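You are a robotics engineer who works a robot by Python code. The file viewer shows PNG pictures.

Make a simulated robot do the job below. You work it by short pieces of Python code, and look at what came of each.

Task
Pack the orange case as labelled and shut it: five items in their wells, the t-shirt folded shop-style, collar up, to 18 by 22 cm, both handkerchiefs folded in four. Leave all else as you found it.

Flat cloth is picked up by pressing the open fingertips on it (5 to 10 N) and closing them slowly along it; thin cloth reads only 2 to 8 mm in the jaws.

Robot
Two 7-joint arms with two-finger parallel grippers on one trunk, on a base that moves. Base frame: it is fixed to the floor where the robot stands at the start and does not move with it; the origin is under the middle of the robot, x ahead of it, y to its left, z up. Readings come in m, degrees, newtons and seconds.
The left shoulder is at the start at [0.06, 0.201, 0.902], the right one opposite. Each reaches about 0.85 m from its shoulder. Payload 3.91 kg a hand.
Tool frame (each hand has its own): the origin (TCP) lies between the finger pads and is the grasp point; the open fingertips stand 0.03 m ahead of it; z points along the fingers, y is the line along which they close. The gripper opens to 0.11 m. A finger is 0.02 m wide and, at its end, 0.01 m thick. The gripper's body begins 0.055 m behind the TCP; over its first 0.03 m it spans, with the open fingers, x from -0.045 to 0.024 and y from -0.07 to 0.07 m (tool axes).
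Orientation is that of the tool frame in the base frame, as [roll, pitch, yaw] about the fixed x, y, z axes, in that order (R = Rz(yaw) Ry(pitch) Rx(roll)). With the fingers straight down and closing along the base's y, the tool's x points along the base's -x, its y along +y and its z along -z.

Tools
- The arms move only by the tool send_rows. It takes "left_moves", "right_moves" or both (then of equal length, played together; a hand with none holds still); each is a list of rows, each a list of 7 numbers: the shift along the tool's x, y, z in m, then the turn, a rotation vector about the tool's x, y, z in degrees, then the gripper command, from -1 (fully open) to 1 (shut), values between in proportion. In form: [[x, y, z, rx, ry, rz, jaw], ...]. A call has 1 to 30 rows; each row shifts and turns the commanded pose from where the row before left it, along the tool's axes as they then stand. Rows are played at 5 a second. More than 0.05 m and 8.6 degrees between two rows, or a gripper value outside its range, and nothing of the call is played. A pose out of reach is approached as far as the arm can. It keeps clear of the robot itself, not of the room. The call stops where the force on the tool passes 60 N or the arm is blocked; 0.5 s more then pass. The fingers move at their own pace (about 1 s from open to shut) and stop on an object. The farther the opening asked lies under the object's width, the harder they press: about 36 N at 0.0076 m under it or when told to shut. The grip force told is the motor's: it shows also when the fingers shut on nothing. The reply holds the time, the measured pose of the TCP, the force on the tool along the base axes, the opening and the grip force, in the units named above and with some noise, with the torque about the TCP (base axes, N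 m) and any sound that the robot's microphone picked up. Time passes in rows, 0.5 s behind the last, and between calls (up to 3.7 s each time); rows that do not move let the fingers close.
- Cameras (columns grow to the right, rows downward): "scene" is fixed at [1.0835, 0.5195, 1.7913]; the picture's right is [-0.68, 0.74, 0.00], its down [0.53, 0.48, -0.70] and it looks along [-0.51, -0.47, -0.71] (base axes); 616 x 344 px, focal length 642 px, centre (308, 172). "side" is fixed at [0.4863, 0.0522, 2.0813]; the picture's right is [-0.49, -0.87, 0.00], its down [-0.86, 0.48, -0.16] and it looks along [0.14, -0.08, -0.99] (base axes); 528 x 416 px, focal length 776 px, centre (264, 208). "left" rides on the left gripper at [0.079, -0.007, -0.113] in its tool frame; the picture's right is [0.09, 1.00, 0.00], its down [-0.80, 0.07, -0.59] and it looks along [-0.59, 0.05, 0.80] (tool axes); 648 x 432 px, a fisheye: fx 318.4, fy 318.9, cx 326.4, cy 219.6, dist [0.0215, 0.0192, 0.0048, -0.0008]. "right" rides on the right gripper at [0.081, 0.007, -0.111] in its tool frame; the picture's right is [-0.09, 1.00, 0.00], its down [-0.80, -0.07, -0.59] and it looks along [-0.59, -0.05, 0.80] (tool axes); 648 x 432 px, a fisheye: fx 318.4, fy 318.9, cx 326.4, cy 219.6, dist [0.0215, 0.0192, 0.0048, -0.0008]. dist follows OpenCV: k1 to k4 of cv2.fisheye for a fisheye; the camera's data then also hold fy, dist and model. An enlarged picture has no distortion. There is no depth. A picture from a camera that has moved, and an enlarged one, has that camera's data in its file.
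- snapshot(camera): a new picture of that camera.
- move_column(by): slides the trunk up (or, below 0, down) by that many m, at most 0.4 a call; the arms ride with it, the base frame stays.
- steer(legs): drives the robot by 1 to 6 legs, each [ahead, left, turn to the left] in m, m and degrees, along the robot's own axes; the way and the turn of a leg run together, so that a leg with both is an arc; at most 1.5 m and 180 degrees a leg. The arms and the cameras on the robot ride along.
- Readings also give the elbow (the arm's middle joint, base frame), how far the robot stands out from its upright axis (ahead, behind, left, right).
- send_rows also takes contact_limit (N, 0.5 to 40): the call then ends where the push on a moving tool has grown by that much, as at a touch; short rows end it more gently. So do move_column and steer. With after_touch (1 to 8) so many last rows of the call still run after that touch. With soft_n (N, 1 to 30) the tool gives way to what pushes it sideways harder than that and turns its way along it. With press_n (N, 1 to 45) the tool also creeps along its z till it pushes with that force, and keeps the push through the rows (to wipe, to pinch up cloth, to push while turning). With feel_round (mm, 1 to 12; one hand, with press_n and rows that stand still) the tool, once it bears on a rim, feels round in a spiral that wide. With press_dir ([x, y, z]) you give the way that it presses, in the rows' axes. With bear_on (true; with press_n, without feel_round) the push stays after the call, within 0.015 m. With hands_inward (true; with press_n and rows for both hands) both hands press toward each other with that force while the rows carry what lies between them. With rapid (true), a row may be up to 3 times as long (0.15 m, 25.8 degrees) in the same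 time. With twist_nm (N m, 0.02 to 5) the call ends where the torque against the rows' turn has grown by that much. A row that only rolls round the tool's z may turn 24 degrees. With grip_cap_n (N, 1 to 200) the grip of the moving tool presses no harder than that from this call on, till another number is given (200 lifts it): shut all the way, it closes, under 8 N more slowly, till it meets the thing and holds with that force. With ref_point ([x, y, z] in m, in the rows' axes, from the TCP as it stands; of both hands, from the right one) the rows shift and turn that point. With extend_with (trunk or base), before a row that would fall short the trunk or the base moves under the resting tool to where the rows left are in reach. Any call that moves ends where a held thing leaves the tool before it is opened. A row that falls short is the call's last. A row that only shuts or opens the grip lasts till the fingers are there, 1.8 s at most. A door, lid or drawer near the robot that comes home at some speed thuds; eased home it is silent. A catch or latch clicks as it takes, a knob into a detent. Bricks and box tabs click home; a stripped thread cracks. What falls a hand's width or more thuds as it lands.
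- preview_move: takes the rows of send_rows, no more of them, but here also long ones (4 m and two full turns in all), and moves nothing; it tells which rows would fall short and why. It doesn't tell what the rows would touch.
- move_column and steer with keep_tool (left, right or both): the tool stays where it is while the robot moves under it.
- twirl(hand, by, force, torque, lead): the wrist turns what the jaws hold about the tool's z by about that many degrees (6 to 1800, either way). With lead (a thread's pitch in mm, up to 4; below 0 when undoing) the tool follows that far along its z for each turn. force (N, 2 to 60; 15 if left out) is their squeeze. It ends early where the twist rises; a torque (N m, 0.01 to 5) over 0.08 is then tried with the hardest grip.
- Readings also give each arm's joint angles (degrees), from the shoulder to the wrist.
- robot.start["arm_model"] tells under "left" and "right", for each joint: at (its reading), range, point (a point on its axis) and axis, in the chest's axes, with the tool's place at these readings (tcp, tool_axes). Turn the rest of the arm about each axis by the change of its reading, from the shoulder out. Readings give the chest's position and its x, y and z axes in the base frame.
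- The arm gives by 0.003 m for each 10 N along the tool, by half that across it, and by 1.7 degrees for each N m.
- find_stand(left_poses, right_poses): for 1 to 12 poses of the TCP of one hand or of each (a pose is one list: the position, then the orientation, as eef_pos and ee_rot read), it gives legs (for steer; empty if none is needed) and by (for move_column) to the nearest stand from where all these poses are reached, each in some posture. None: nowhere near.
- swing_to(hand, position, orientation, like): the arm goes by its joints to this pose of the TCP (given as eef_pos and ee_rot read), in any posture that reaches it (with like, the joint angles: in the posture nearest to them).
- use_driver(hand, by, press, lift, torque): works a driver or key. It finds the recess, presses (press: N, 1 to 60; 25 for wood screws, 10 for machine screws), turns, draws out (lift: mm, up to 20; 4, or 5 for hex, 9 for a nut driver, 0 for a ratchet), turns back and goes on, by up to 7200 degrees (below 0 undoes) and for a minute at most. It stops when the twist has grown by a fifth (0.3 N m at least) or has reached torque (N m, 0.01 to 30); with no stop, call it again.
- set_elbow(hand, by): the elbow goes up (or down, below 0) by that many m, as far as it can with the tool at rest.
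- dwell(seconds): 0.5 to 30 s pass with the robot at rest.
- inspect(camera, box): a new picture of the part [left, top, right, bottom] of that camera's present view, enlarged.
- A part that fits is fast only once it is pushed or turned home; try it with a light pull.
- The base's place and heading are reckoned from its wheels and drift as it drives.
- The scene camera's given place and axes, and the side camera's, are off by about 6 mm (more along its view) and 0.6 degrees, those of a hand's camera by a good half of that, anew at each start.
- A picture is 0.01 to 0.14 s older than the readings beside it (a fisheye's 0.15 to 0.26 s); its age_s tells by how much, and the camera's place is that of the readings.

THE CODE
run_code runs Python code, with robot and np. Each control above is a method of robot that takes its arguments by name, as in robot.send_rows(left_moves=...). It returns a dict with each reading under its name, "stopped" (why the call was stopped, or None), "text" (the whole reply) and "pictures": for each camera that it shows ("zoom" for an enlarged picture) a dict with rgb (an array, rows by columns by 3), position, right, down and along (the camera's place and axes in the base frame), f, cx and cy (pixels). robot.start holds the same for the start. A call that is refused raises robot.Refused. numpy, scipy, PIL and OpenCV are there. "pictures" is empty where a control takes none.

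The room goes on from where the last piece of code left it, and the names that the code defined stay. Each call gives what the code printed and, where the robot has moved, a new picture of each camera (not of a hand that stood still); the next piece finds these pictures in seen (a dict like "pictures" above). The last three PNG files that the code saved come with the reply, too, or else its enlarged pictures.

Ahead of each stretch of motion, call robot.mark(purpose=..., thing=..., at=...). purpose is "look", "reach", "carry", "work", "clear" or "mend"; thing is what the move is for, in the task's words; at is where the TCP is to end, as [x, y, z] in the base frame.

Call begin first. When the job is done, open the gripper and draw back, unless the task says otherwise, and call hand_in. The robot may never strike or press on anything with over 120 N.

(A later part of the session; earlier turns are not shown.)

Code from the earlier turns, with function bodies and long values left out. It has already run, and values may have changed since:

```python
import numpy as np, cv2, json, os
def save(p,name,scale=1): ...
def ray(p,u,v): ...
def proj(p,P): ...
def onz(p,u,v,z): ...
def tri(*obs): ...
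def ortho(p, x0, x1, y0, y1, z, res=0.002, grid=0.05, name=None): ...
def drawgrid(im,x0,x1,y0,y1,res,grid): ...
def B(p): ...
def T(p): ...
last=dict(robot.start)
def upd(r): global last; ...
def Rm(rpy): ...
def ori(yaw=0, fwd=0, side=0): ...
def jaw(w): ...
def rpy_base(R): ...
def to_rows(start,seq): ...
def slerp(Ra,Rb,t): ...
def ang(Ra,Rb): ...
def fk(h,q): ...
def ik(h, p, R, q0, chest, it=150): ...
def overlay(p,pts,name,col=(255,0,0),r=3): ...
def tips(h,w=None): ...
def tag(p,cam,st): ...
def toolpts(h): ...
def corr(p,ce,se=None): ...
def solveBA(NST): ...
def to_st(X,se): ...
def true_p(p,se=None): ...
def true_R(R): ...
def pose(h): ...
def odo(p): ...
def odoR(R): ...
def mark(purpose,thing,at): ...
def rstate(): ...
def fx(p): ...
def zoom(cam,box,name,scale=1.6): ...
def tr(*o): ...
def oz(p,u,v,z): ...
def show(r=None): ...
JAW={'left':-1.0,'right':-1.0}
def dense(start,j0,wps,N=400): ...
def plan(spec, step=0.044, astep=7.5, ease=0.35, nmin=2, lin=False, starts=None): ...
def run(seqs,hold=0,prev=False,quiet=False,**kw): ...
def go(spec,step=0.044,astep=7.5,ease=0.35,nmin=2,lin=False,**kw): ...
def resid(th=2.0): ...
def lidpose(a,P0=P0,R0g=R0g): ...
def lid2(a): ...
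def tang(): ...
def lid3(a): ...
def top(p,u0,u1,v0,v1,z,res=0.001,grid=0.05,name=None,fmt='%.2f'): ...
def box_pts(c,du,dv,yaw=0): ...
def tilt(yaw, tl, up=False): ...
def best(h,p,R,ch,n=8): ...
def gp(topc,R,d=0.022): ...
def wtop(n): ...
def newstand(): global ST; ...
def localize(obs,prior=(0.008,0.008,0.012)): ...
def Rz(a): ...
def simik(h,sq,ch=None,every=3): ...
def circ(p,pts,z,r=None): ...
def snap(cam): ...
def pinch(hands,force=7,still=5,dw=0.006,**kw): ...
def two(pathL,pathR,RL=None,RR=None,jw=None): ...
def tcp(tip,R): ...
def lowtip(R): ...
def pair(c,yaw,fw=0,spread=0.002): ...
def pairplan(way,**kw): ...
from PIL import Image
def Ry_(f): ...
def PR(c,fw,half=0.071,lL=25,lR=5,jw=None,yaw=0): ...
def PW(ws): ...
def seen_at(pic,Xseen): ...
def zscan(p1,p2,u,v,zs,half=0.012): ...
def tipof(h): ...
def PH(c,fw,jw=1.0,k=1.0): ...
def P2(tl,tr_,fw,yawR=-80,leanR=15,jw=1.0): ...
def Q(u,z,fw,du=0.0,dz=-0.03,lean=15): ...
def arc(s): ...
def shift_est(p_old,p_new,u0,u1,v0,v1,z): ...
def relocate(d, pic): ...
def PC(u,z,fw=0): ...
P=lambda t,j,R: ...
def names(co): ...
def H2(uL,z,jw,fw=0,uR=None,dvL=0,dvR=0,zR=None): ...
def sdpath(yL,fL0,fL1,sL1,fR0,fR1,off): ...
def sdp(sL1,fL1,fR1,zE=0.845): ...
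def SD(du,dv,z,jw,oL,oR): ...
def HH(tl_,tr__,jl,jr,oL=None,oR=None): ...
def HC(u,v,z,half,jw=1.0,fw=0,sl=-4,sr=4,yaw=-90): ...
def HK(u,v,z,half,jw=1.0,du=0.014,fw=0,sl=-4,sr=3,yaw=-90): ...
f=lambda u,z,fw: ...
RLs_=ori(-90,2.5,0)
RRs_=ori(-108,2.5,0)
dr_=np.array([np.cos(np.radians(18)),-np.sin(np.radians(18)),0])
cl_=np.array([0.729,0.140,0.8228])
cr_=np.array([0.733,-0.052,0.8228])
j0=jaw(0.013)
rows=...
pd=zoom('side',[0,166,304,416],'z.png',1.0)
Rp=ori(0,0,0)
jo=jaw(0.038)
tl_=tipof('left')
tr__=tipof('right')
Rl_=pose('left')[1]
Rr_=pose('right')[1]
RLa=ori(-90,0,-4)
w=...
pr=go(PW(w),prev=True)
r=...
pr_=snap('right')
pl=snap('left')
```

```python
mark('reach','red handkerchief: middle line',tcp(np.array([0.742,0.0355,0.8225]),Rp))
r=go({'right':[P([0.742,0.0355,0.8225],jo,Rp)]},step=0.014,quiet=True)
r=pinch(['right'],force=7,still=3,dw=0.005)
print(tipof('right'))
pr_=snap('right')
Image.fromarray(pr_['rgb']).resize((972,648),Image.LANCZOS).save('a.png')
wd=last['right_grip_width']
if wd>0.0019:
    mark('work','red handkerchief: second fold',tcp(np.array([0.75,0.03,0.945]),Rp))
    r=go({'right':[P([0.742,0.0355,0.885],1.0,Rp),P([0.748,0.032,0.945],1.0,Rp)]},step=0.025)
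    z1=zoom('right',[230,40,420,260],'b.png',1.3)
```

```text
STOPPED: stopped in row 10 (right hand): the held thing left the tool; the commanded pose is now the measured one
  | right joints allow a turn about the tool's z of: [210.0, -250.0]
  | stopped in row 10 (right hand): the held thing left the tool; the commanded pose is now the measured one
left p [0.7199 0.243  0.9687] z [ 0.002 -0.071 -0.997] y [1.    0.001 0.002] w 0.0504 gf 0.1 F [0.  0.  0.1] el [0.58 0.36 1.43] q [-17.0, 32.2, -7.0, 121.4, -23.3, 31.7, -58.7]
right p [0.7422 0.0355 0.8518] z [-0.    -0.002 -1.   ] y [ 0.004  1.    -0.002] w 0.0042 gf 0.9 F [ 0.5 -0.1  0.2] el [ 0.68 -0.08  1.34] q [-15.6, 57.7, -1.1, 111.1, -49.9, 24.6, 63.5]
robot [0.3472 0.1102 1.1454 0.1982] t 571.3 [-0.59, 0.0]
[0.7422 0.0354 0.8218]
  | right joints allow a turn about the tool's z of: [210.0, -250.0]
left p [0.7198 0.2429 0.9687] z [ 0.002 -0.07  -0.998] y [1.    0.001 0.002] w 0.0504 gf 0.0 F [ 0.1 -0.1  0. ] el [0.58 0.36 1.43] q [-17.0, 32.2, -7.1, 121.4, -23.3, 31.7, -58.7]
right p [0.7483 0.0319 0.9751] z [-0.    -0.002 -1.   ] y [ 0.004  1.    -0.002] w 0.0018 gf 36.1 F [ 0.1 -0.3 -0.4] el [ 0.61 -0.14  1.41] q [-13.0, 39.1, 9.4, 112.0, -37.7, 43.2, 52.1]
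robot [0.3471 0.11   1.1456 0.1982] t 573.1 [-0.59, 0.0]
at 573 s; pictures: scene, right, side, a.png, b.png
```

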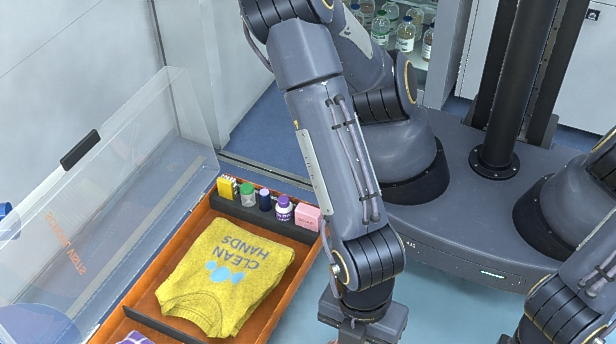

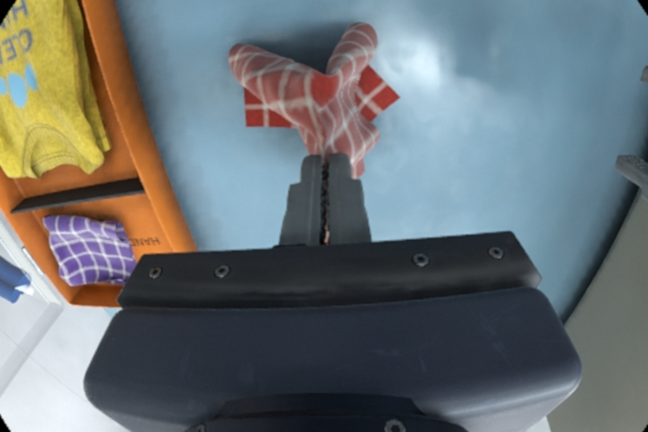

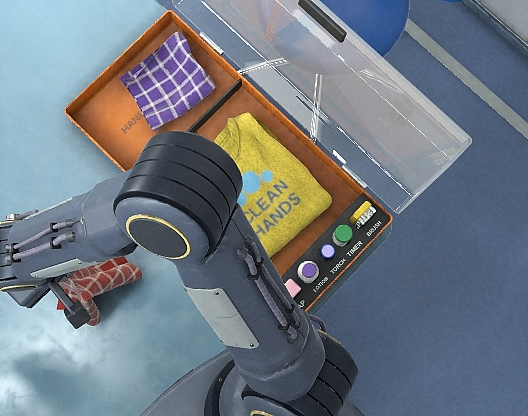

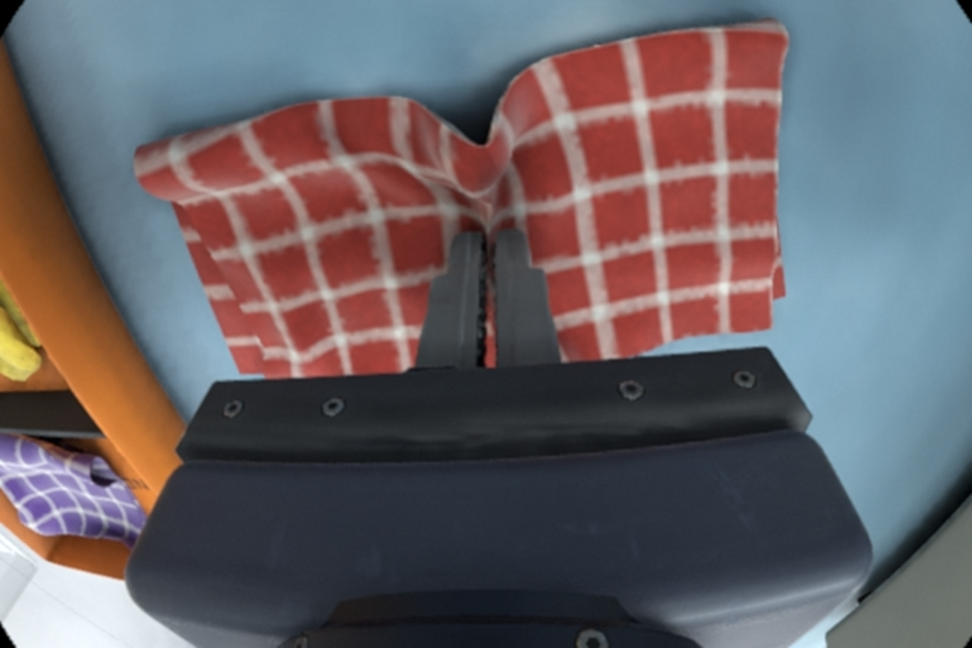

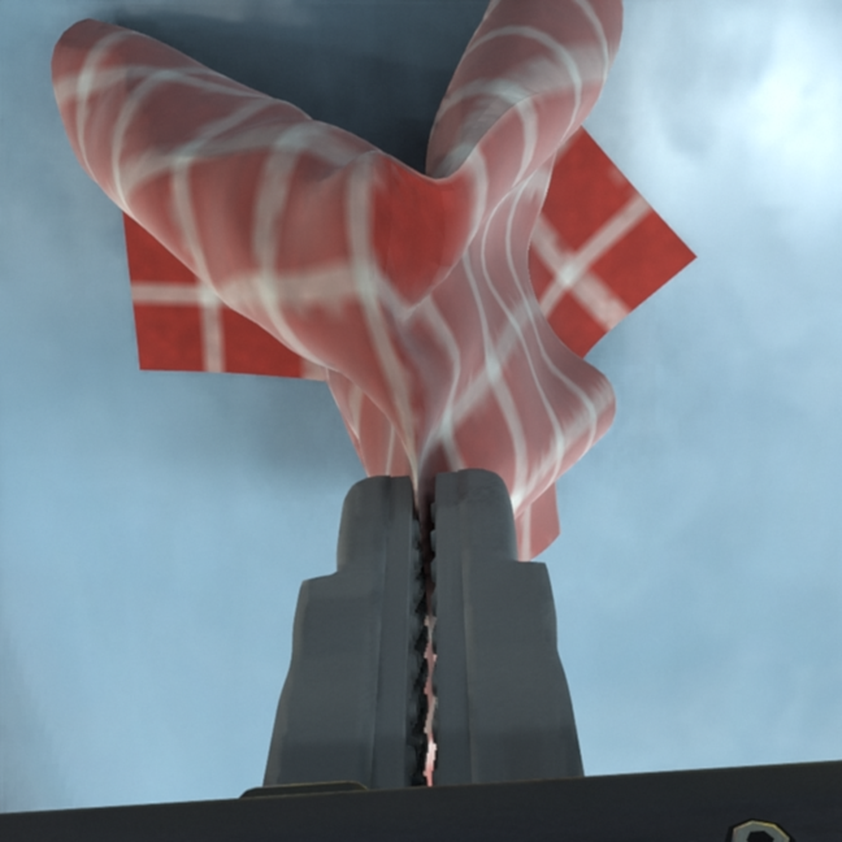

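```python
pr_=snap('right'); pl=snap('left')
a=top(pr_,0.60,0.84,-0.11,0.18,0.823,res=0.0003,grid=0.02,name='c.png')
z2=zoom('side',[40,230,160,340],'a.png',2)
z3=zoom('left',[240,150,420,280],'b.png',1.3)
```

```text
at 574 s; pictures: c.png, a.png, b.png
```

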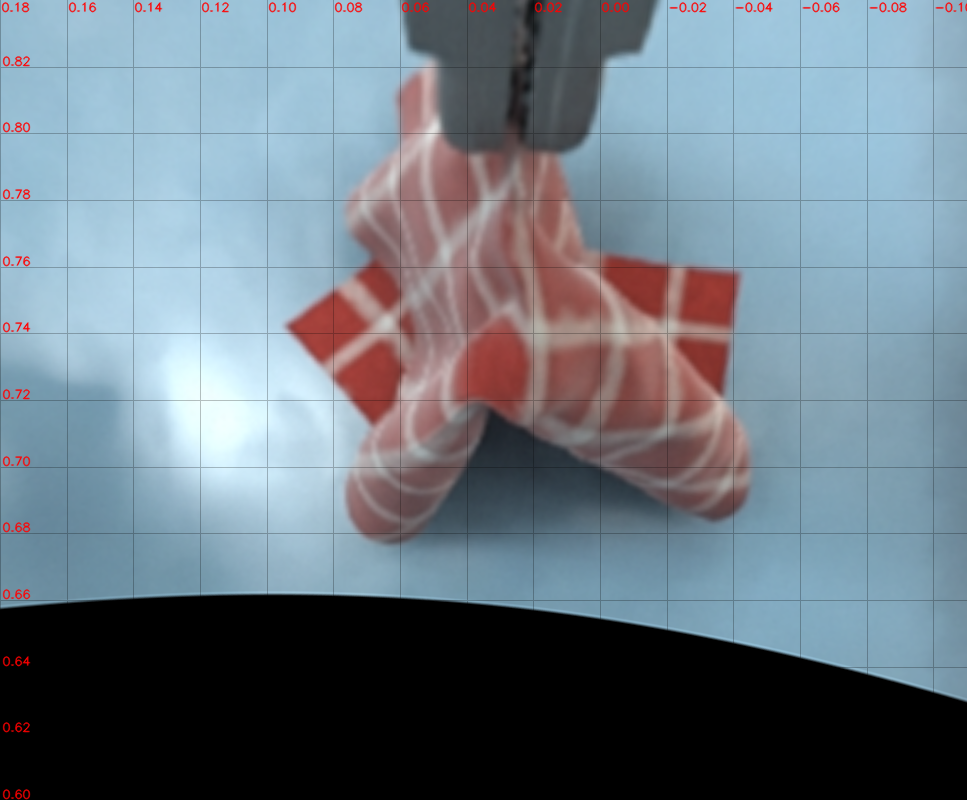

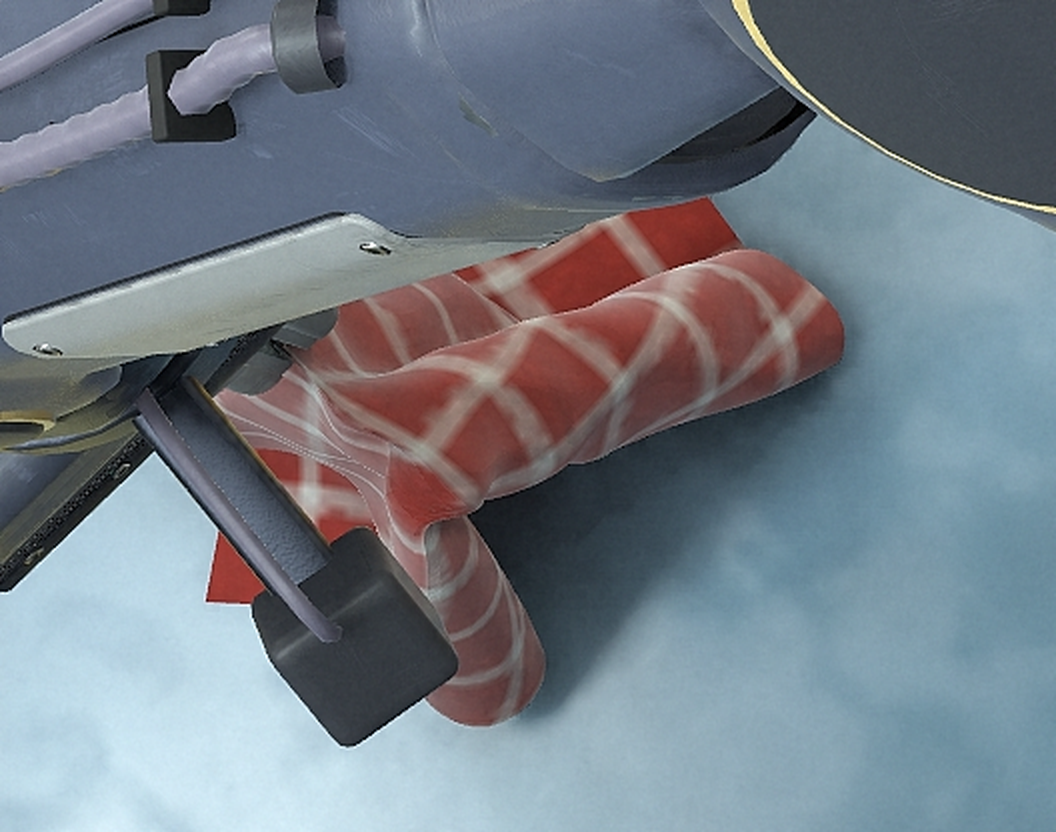

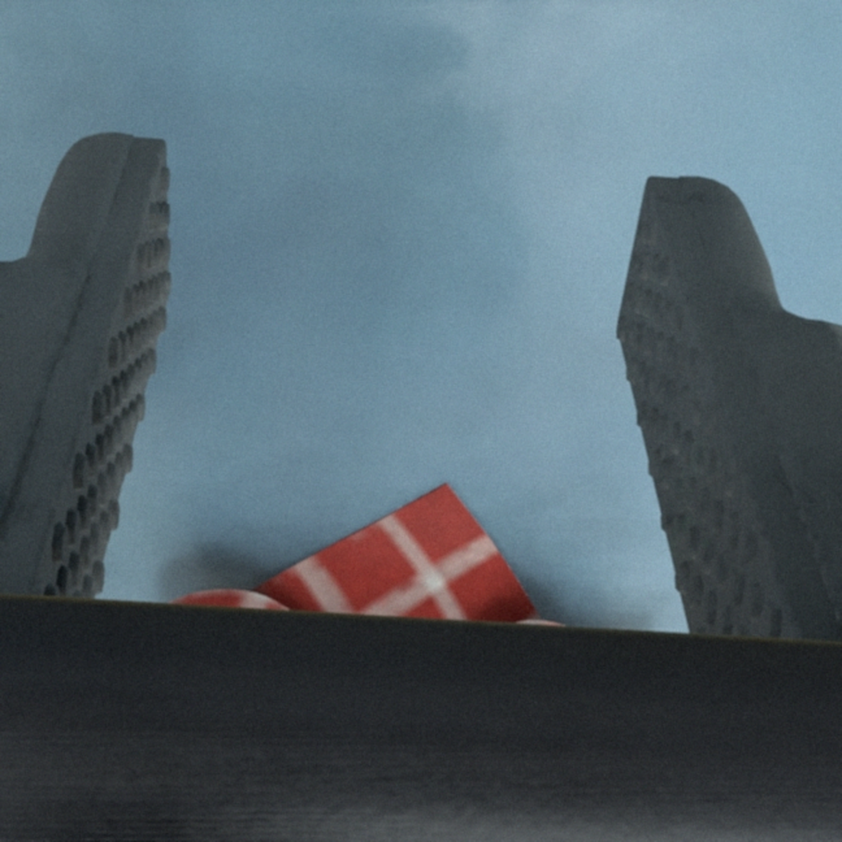

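```python
mark('mend','red handkerchief: lay it open again',tcp(np.array([0.86,0.04,0.858]),Rp))
sp={'right':[P([0.715,0.036,1.01],1.0,ori(0,0,0)),P([0.70,0.04,1.045],1.0,ori(0,-5,0)),P([0.745,0.04,1.005],1.0,ori(0,-8,0)),P([0.805,0.04,0.925],1.0,ori(0,-6,0)),P([0.86,0.04,0.858],1.0,ori(0,0,0))]}
pr=go(sp,prev=True,step=0.032)
if 'every row' in pr['text']:
    r=go(sp,step=0.032)
pr_=snap('right'); pl=snap('left')
Image.fromarray(np.hstack([pl['rgb'],pr_['rgb']])).resize((1944,648)).save('b.png')
pd=zoom('side',[0,166,304,416],'z.png',1.0)
top(pd,0.60,0.94,-0.12,0.22,0.825,res=0.0004,grid=0.02,name='a.png')
```

```text
13 rows; every row is in reach
  | right joints allow a turn about the tool's z of: [190.0, -230.0]
left p [0.7197 0.243  0.9686] z [ 0.002 -0.07  -0.998] y [1.    0.001 0.002] w 0.0504 gf 0.1 F [0.2 0.  0. ] el [0.58 0.36 1.43] q [-17.1, 32.2, -7.1, 121.5, -23.3, 31.6, -58.7]
right p [0.8596 0.0407 0.8874] z [-0.002 -0.    -1.   ] y [-0.006  1.     0.   ] w 0.0018 gf 36.0 F [ 0.4 -0.1 -0.5] el [ 0.7  -0.11  1.32] q [-8.8, 60.5, 6.2, 86.6, -37.5, 44.0, 41.8]
robot [0.3475 0.1101 1.1456 0.1982] t 576.8 [-0.59, 0.0]
at 577 s; pictures: scene, right, side, b.png, z.png, a.png
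```

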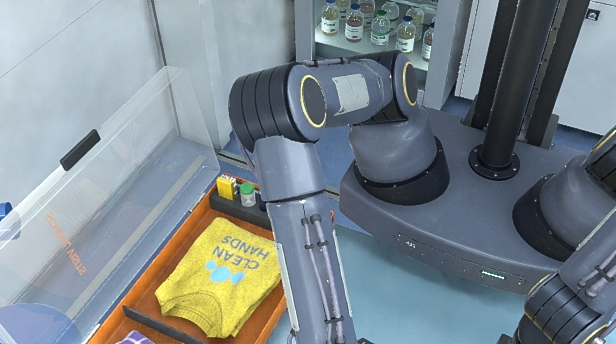

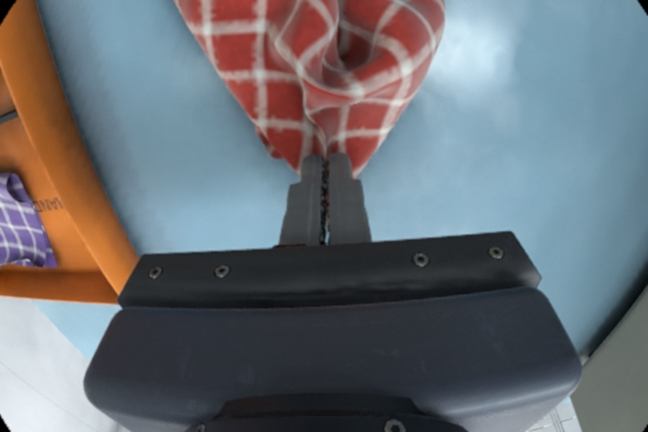

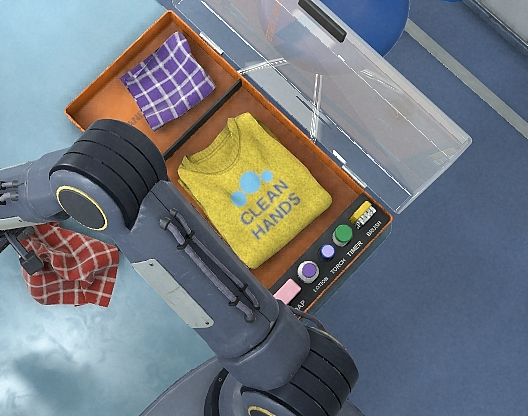

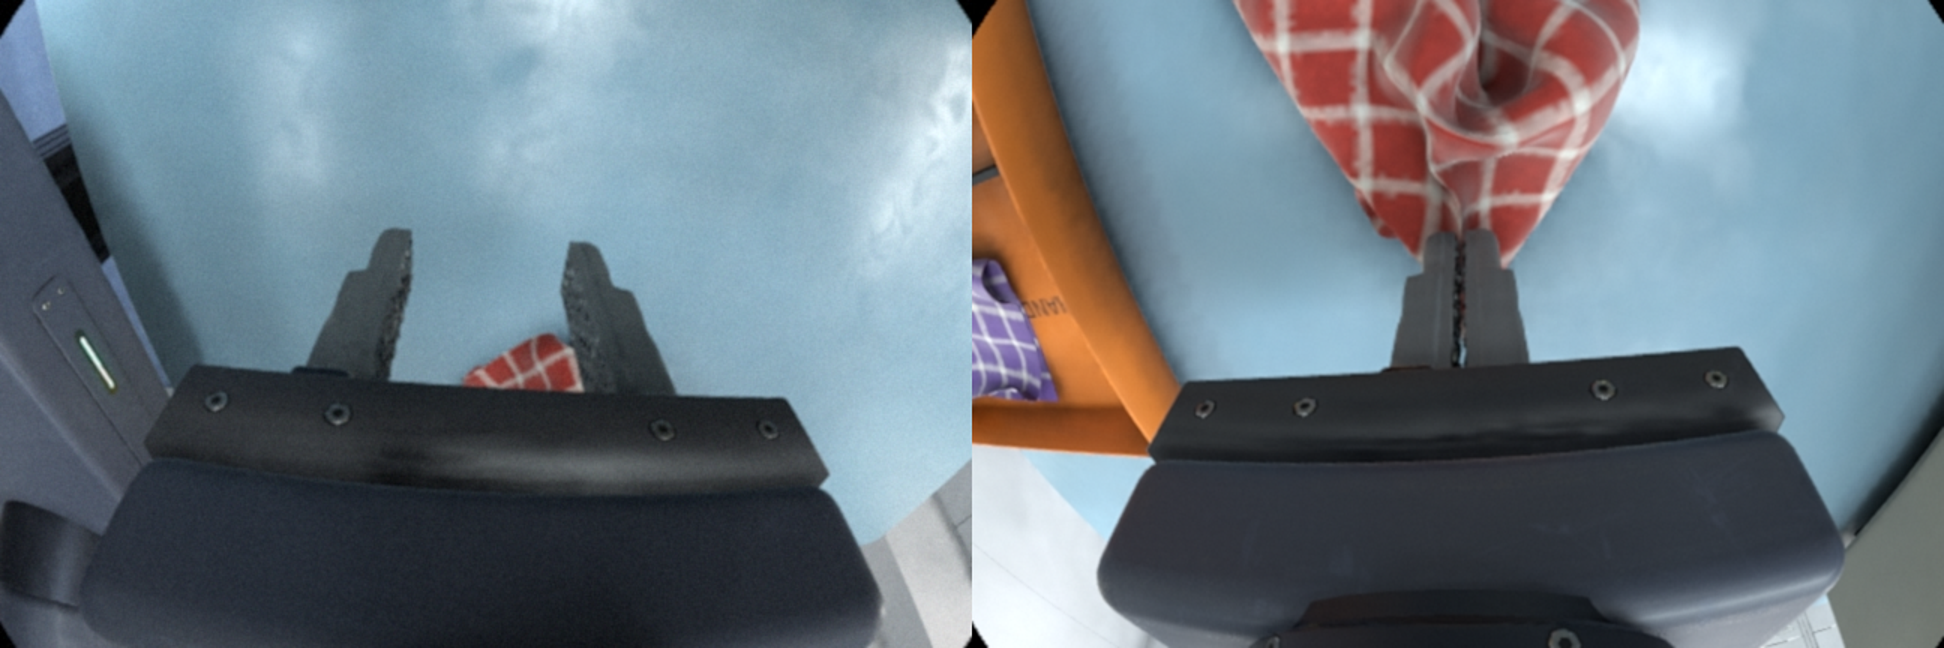

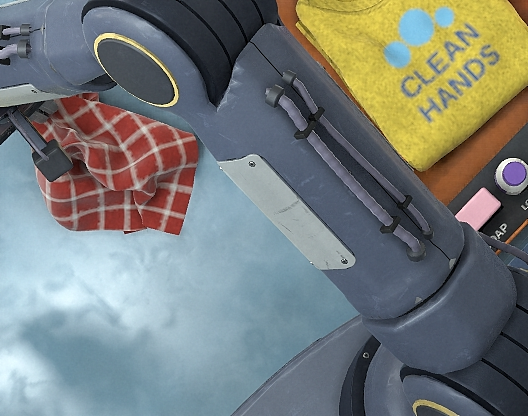

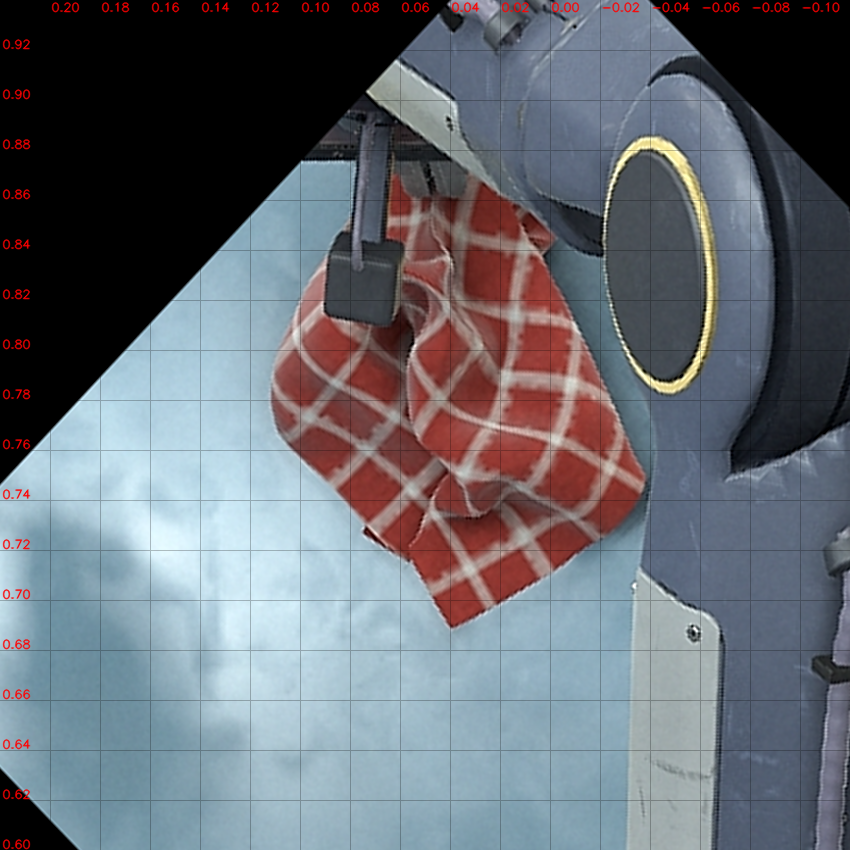

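```python
mark('mend','red handkerchief: take a free corner',tcp(np.array([0.72,0.02,0.90]),ori(-60,0,0)))
r=run({'right':[P([0.86,0.04,0.859],jaw(0.04),Rp)]*3+[P([0.86,0.04,0.875],jaw(0.04),Rp),P([0.855,0.04,0.90],jaw(0.04),Rp)]},quiet=True)
sp={'right':[P([0.80,0.0,0.925],jaw(0.034),ori(-35,0,0)),P([0.73,-0.01,0.915],jaw(0.034),ori(-75,0,0))]}
pr=go(sp,prev=True)
if 'every row' in pr['text']:
    r=go(sp,quiet=True)
pr_=snap('right'); pl=snap('left')
Image.fromarray(np.hstack([pl['rgb'],pr_['rgb']])).resize((1944,648)).save('b.png')
top(pr_,0.64,0.94,-0.12,0.16,0.825,res=0.0003,grid=0.02,name='c.png')
pd=zoom('side',[0,200,150,340],'z.png',1.0)
top(pd,0.64,0.94,-0.12,0.16,0.825,res=0.0003,grid=0.02,name='a.png')
```

```text
12 rows; every row is in reach
at 581 s; pictures: scene, right, side, c.png, z.png, a.png
```

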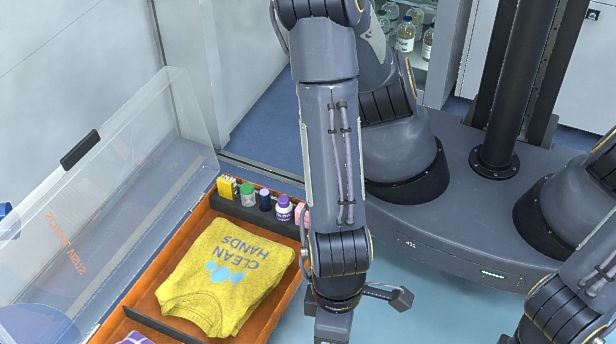

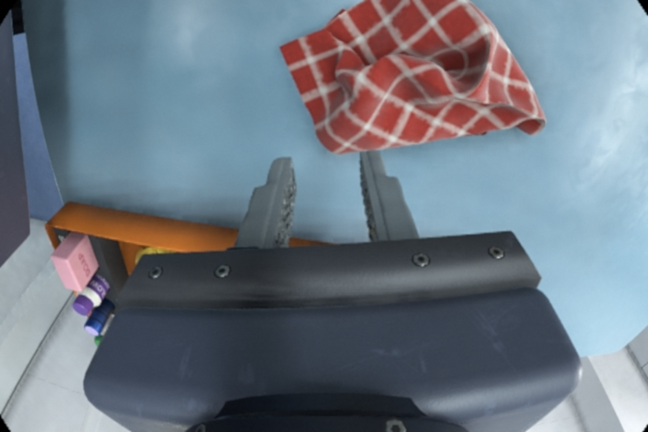

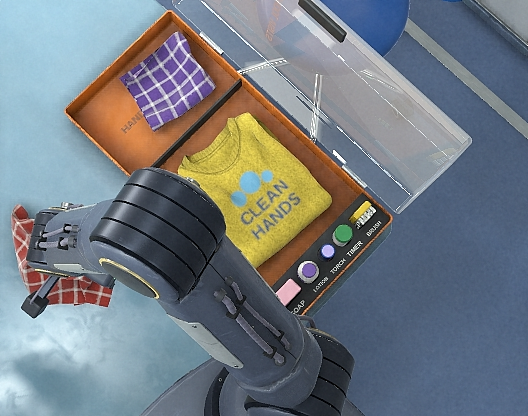

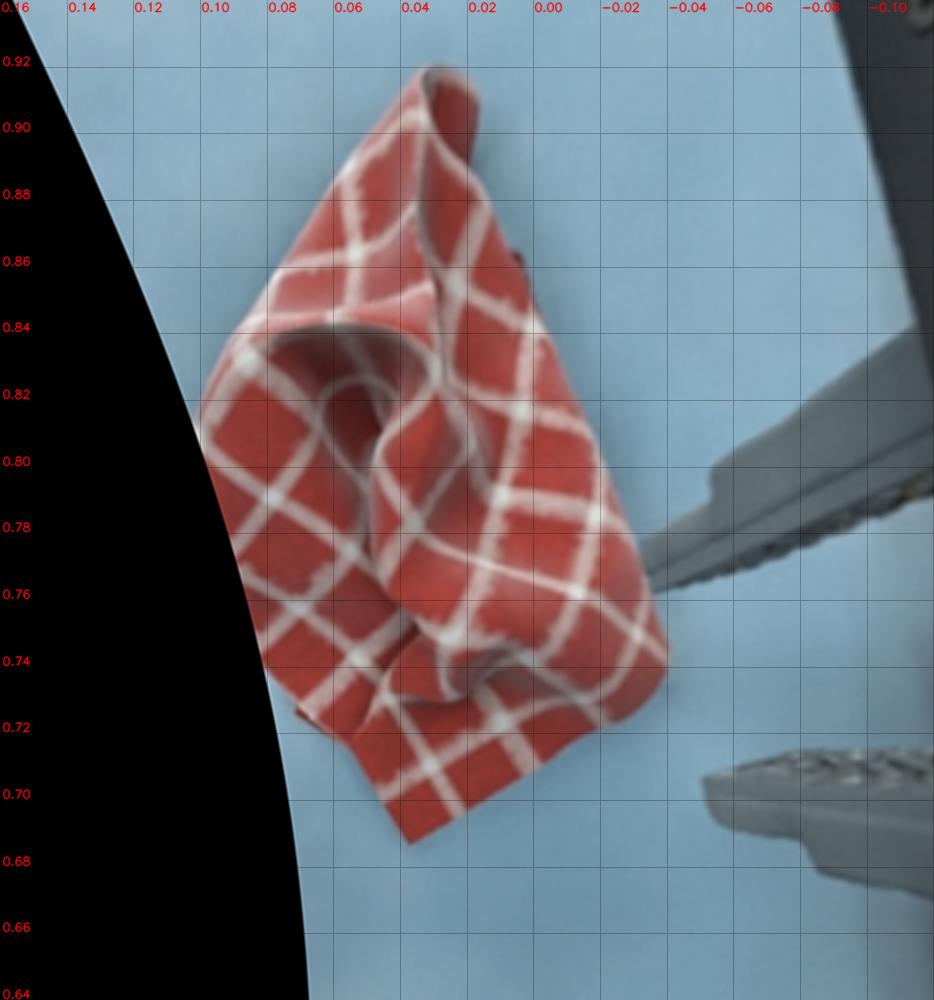

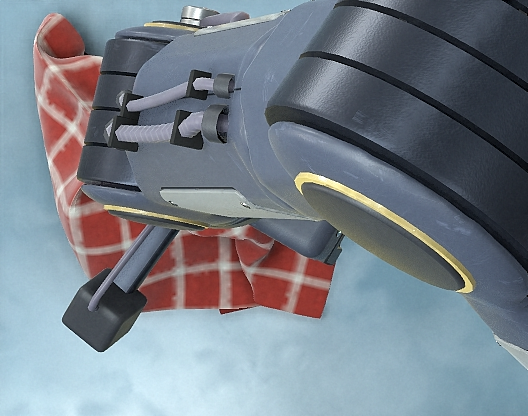

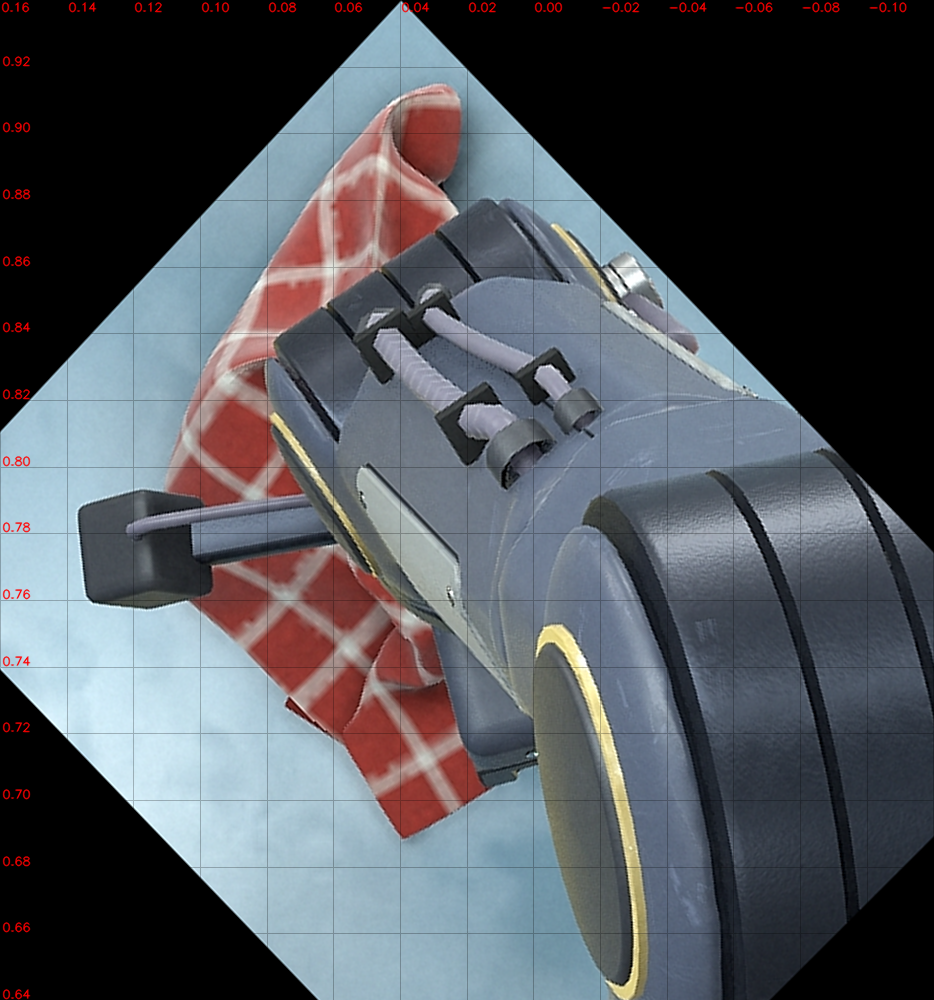

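```python
Rp=ori(-147,0,0); jo=jaw(0.029)
tp=np.array([0.7056,0.0272,0.8226])
mark('mend','red handkerchief: take a free corner',tcp(tp,Rp))
sp={'right':[P([0.708,0.024,0.87],jo,ori(-142,0,0)),P(tp+[0,0,0.002],jo,Rp)]}
pr=go(sp,prev=True)
if 'every row' in pr['text']:
    r=go(sp,quiet=True)
print(tipof('right'))
pr_=snap('right')
a=top(pr_,0.66,0.78,-0.03,0.09,0.823,res=0.00015,grid=0.01,name='c.png')
```

```text
12 rows; every row is in reach
[0.7058 0.0268 0.824 ]
at 584 s; pictures: scene, right, side, c.png
```

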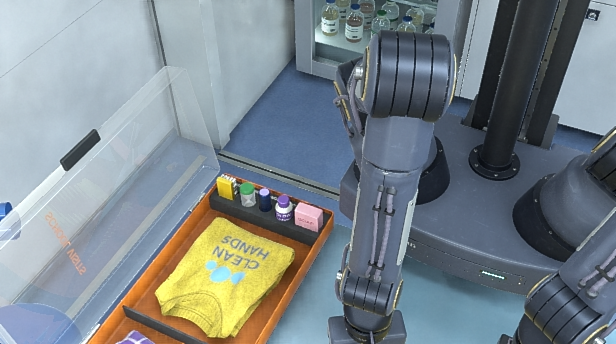

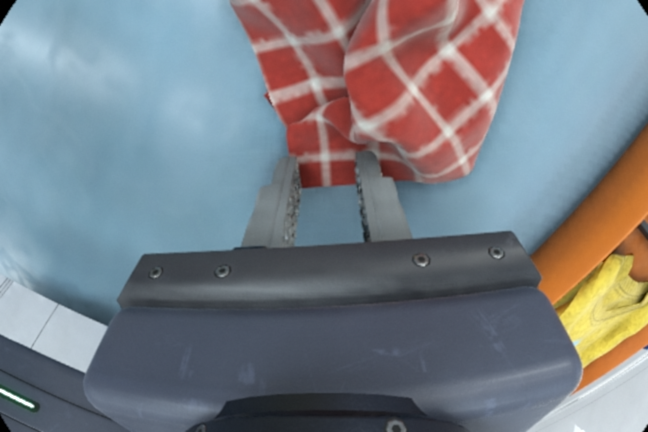

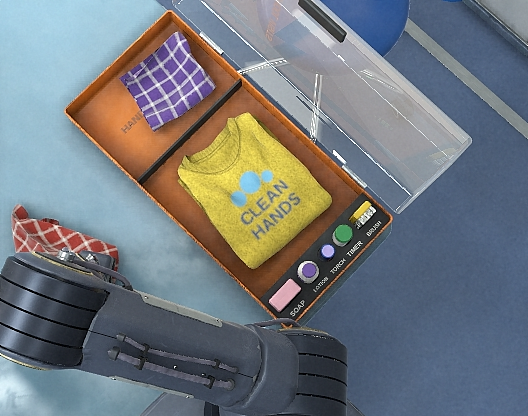

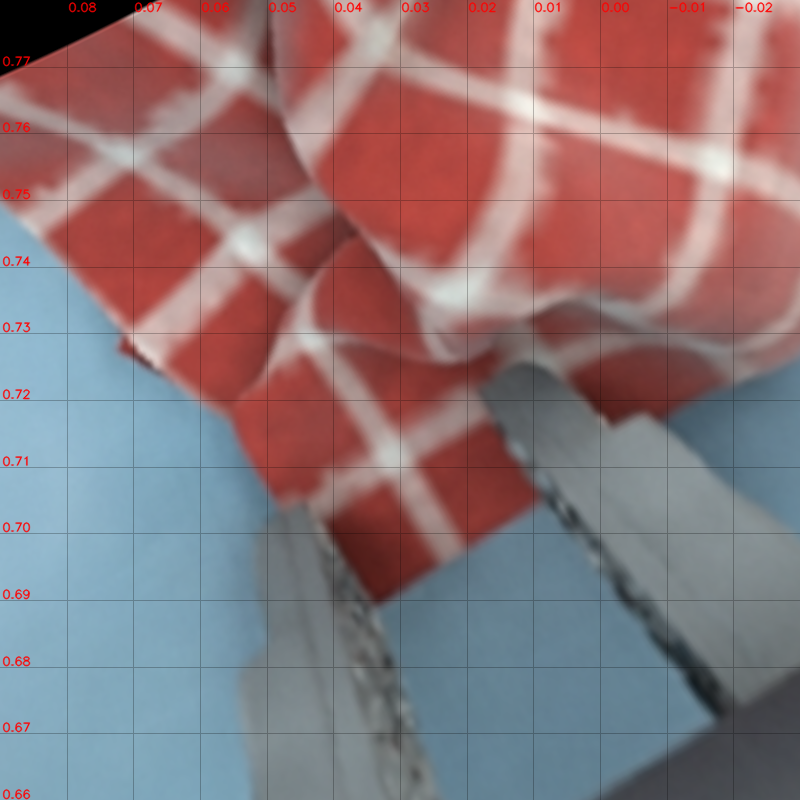

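```python
r=go({'right':[P(tp+[0.0003,-0.0005,-0.0004],jo,Rp)]},quiet=True,nmin=1)
r=pinch(['right'],force=5,still=3,dw=0.005)
print(tipof('right'))
pr_=snap('right')
Image.fromarray(pr_['rgb']).resize((972,648),Image.LANCZOS).save('b.png')
if r['stopped'] is None and last['right_grip_width']>0.0012:
    mark('mend','red handkerchief: draw it out by its corner',tcp(np.array([0.64,-0.075,0.86]),ori(-110,0,3)))
    sp={'right':[P([0.69,0.01,0.86],1.0,ori(-142,0,0)),P([0.66,-0.04,0.875],1.0,ori(-125,0,2)),P([0.64,-0.075,0.86],1.0,ori(-110,0,3))]}
    pr=go(sp,prev=True,step=0.028)
    if 'every row' in pr['text']:
        r=go(sp,step=0.028)
    pr_=snap('right'); pl=snap('left')
    top(pr_,0.60,0.92,-0.12,0.10,0.825,res=0.0003,grid=0.02,name='c.png')
    pd=zoom('side',[0,166,304,416],'z.png',1.0)
    top(pd,0.60,0.92,-0.12,0.18,0.825,res=0.0003,grid=0.02,name='a.png')
```

```text
| right joints allow a turn about the tool's z of: [70.0, -360.0]
left p [0.7197 0.2433 0.9686] z [ 0.002 -0.071 -0.997] y [1.    0.001 0.002] w 0.0504 gf 0.0 F [ 0.1 -0.   0.2] el [0.58 0.36 1.43] q [-17.0, 32.2, -7.0, 121.3, -23.3, 31.8, -58.7]
right p [0.7069 0.0268 0.8513] z [-0.003 -0.004 -1.   ] y [ 0.547 -0.837  0.002] w 0.0 gf 27.9 F [ 0.1 -0.2  4.7] el [0.64 0.02 1.36] q [-37.7, 60.9, -26.0, 118.2, 18.5, 12.5, 151.4]
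robot [0.3468 0.1104 1.1452 0.1982] t 588.3 [-0.59, 0.0]
[0.7068 0.0267 0.8213]
at 588 s; pictures: scene, right, side, b.png
```

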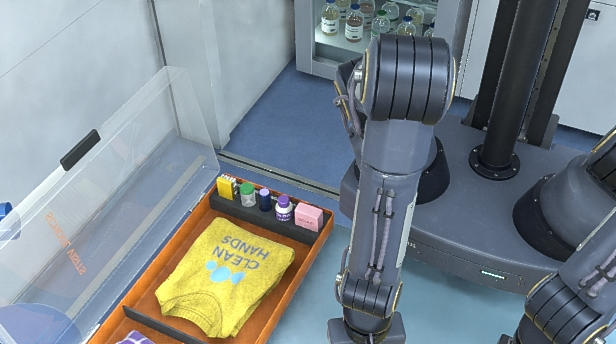

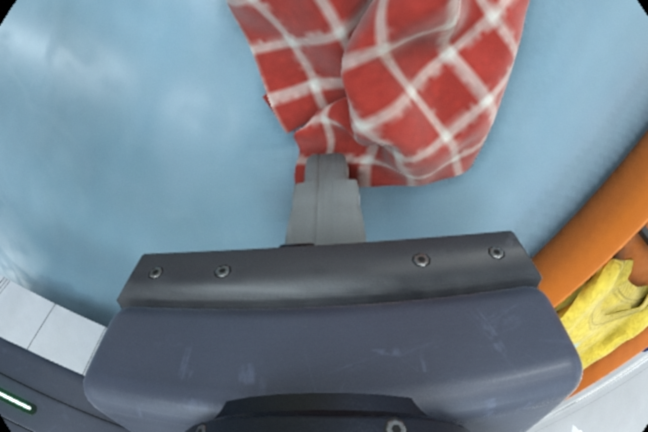

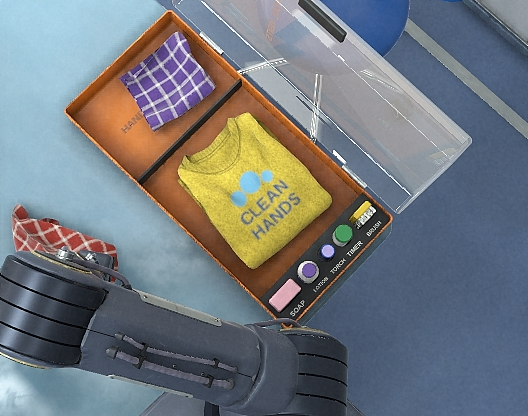

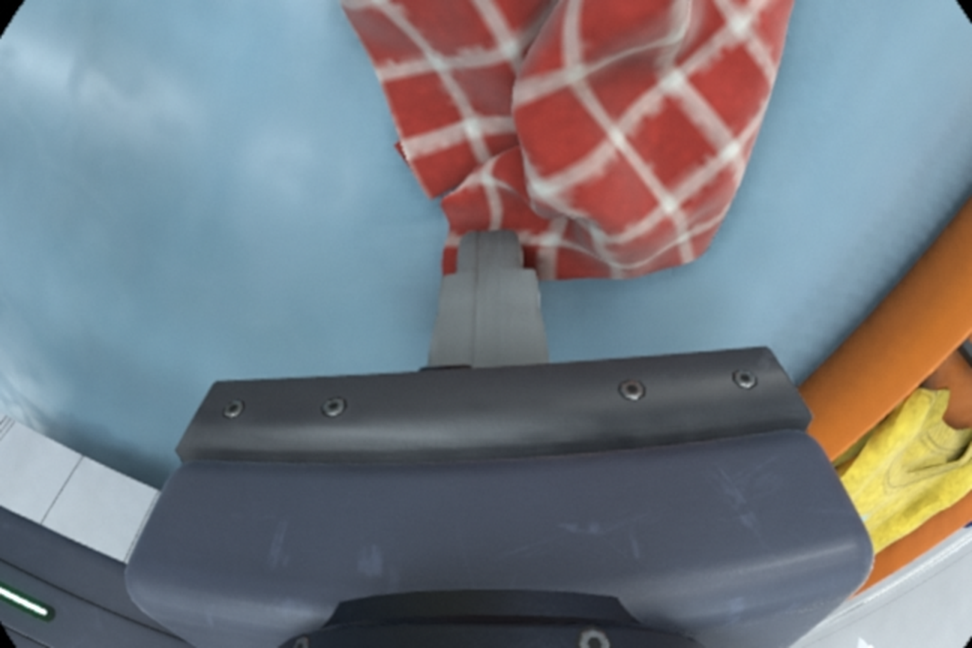

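```python
mark('mend','red handkerchief: slide its corner out',np.array([0.645,-0.06,0.851]))
Rn=pose('right')[1]; d_=Rn.T@np.array([-0.062,-0.087,0])/7
rows=[[d_[0],d_[1],0,0,0,0,1.0]]*7
r=robot.send_rows(right_moves=rows,press_n=3)
upd(r); print(r['stopped']); show(); print(tipof('right'))
pr_=snap('right'); pl=snap('left')
top(pr_,0.60,0.92,-0.12,0.14,0.825,res=0.0003,grid=0.02,name='c.png')
pd=zoom('side',[0,166,304,416],'z.png',1.0)
top(pd,0.60,0.92,-0.12,0.18,0.825,res=0.0003,grid=0.02,name='a.png')
```

```text
None
left p [0.7197 0.2429 0.9687] z [ 0.002 -0.071 -0.997] y [1.    0.001 0.002] w 0.0504 gf 0.1 F [ 0.2 -0.1  0.3] el [0.58 0.36 1.43] q [-17.0, 32.2, -7.0, 121.3, -23.3, 31.7, -58.8]
right p [ 0.6445 -0.06    0.8513] z [-0.001  0.001 -1.   ] y [ 0.547 -0.837 -0.002] w 0.0 gf 28.1 F [0.9 0.5 4.1] el [ 0.66 -0.06  1.37] q [-22.2, 53.7, -24.1, 134.0, 13.4, -2.8, 140.7]
robot [0.3468 0.1099 1.1452 0.1982] t 590.1 [-0.59, 0.0]
[ 0.6444 -0.06    0.8213]
at 590 s; pictures: scene, right, side, c.png, z.png, a.png
```

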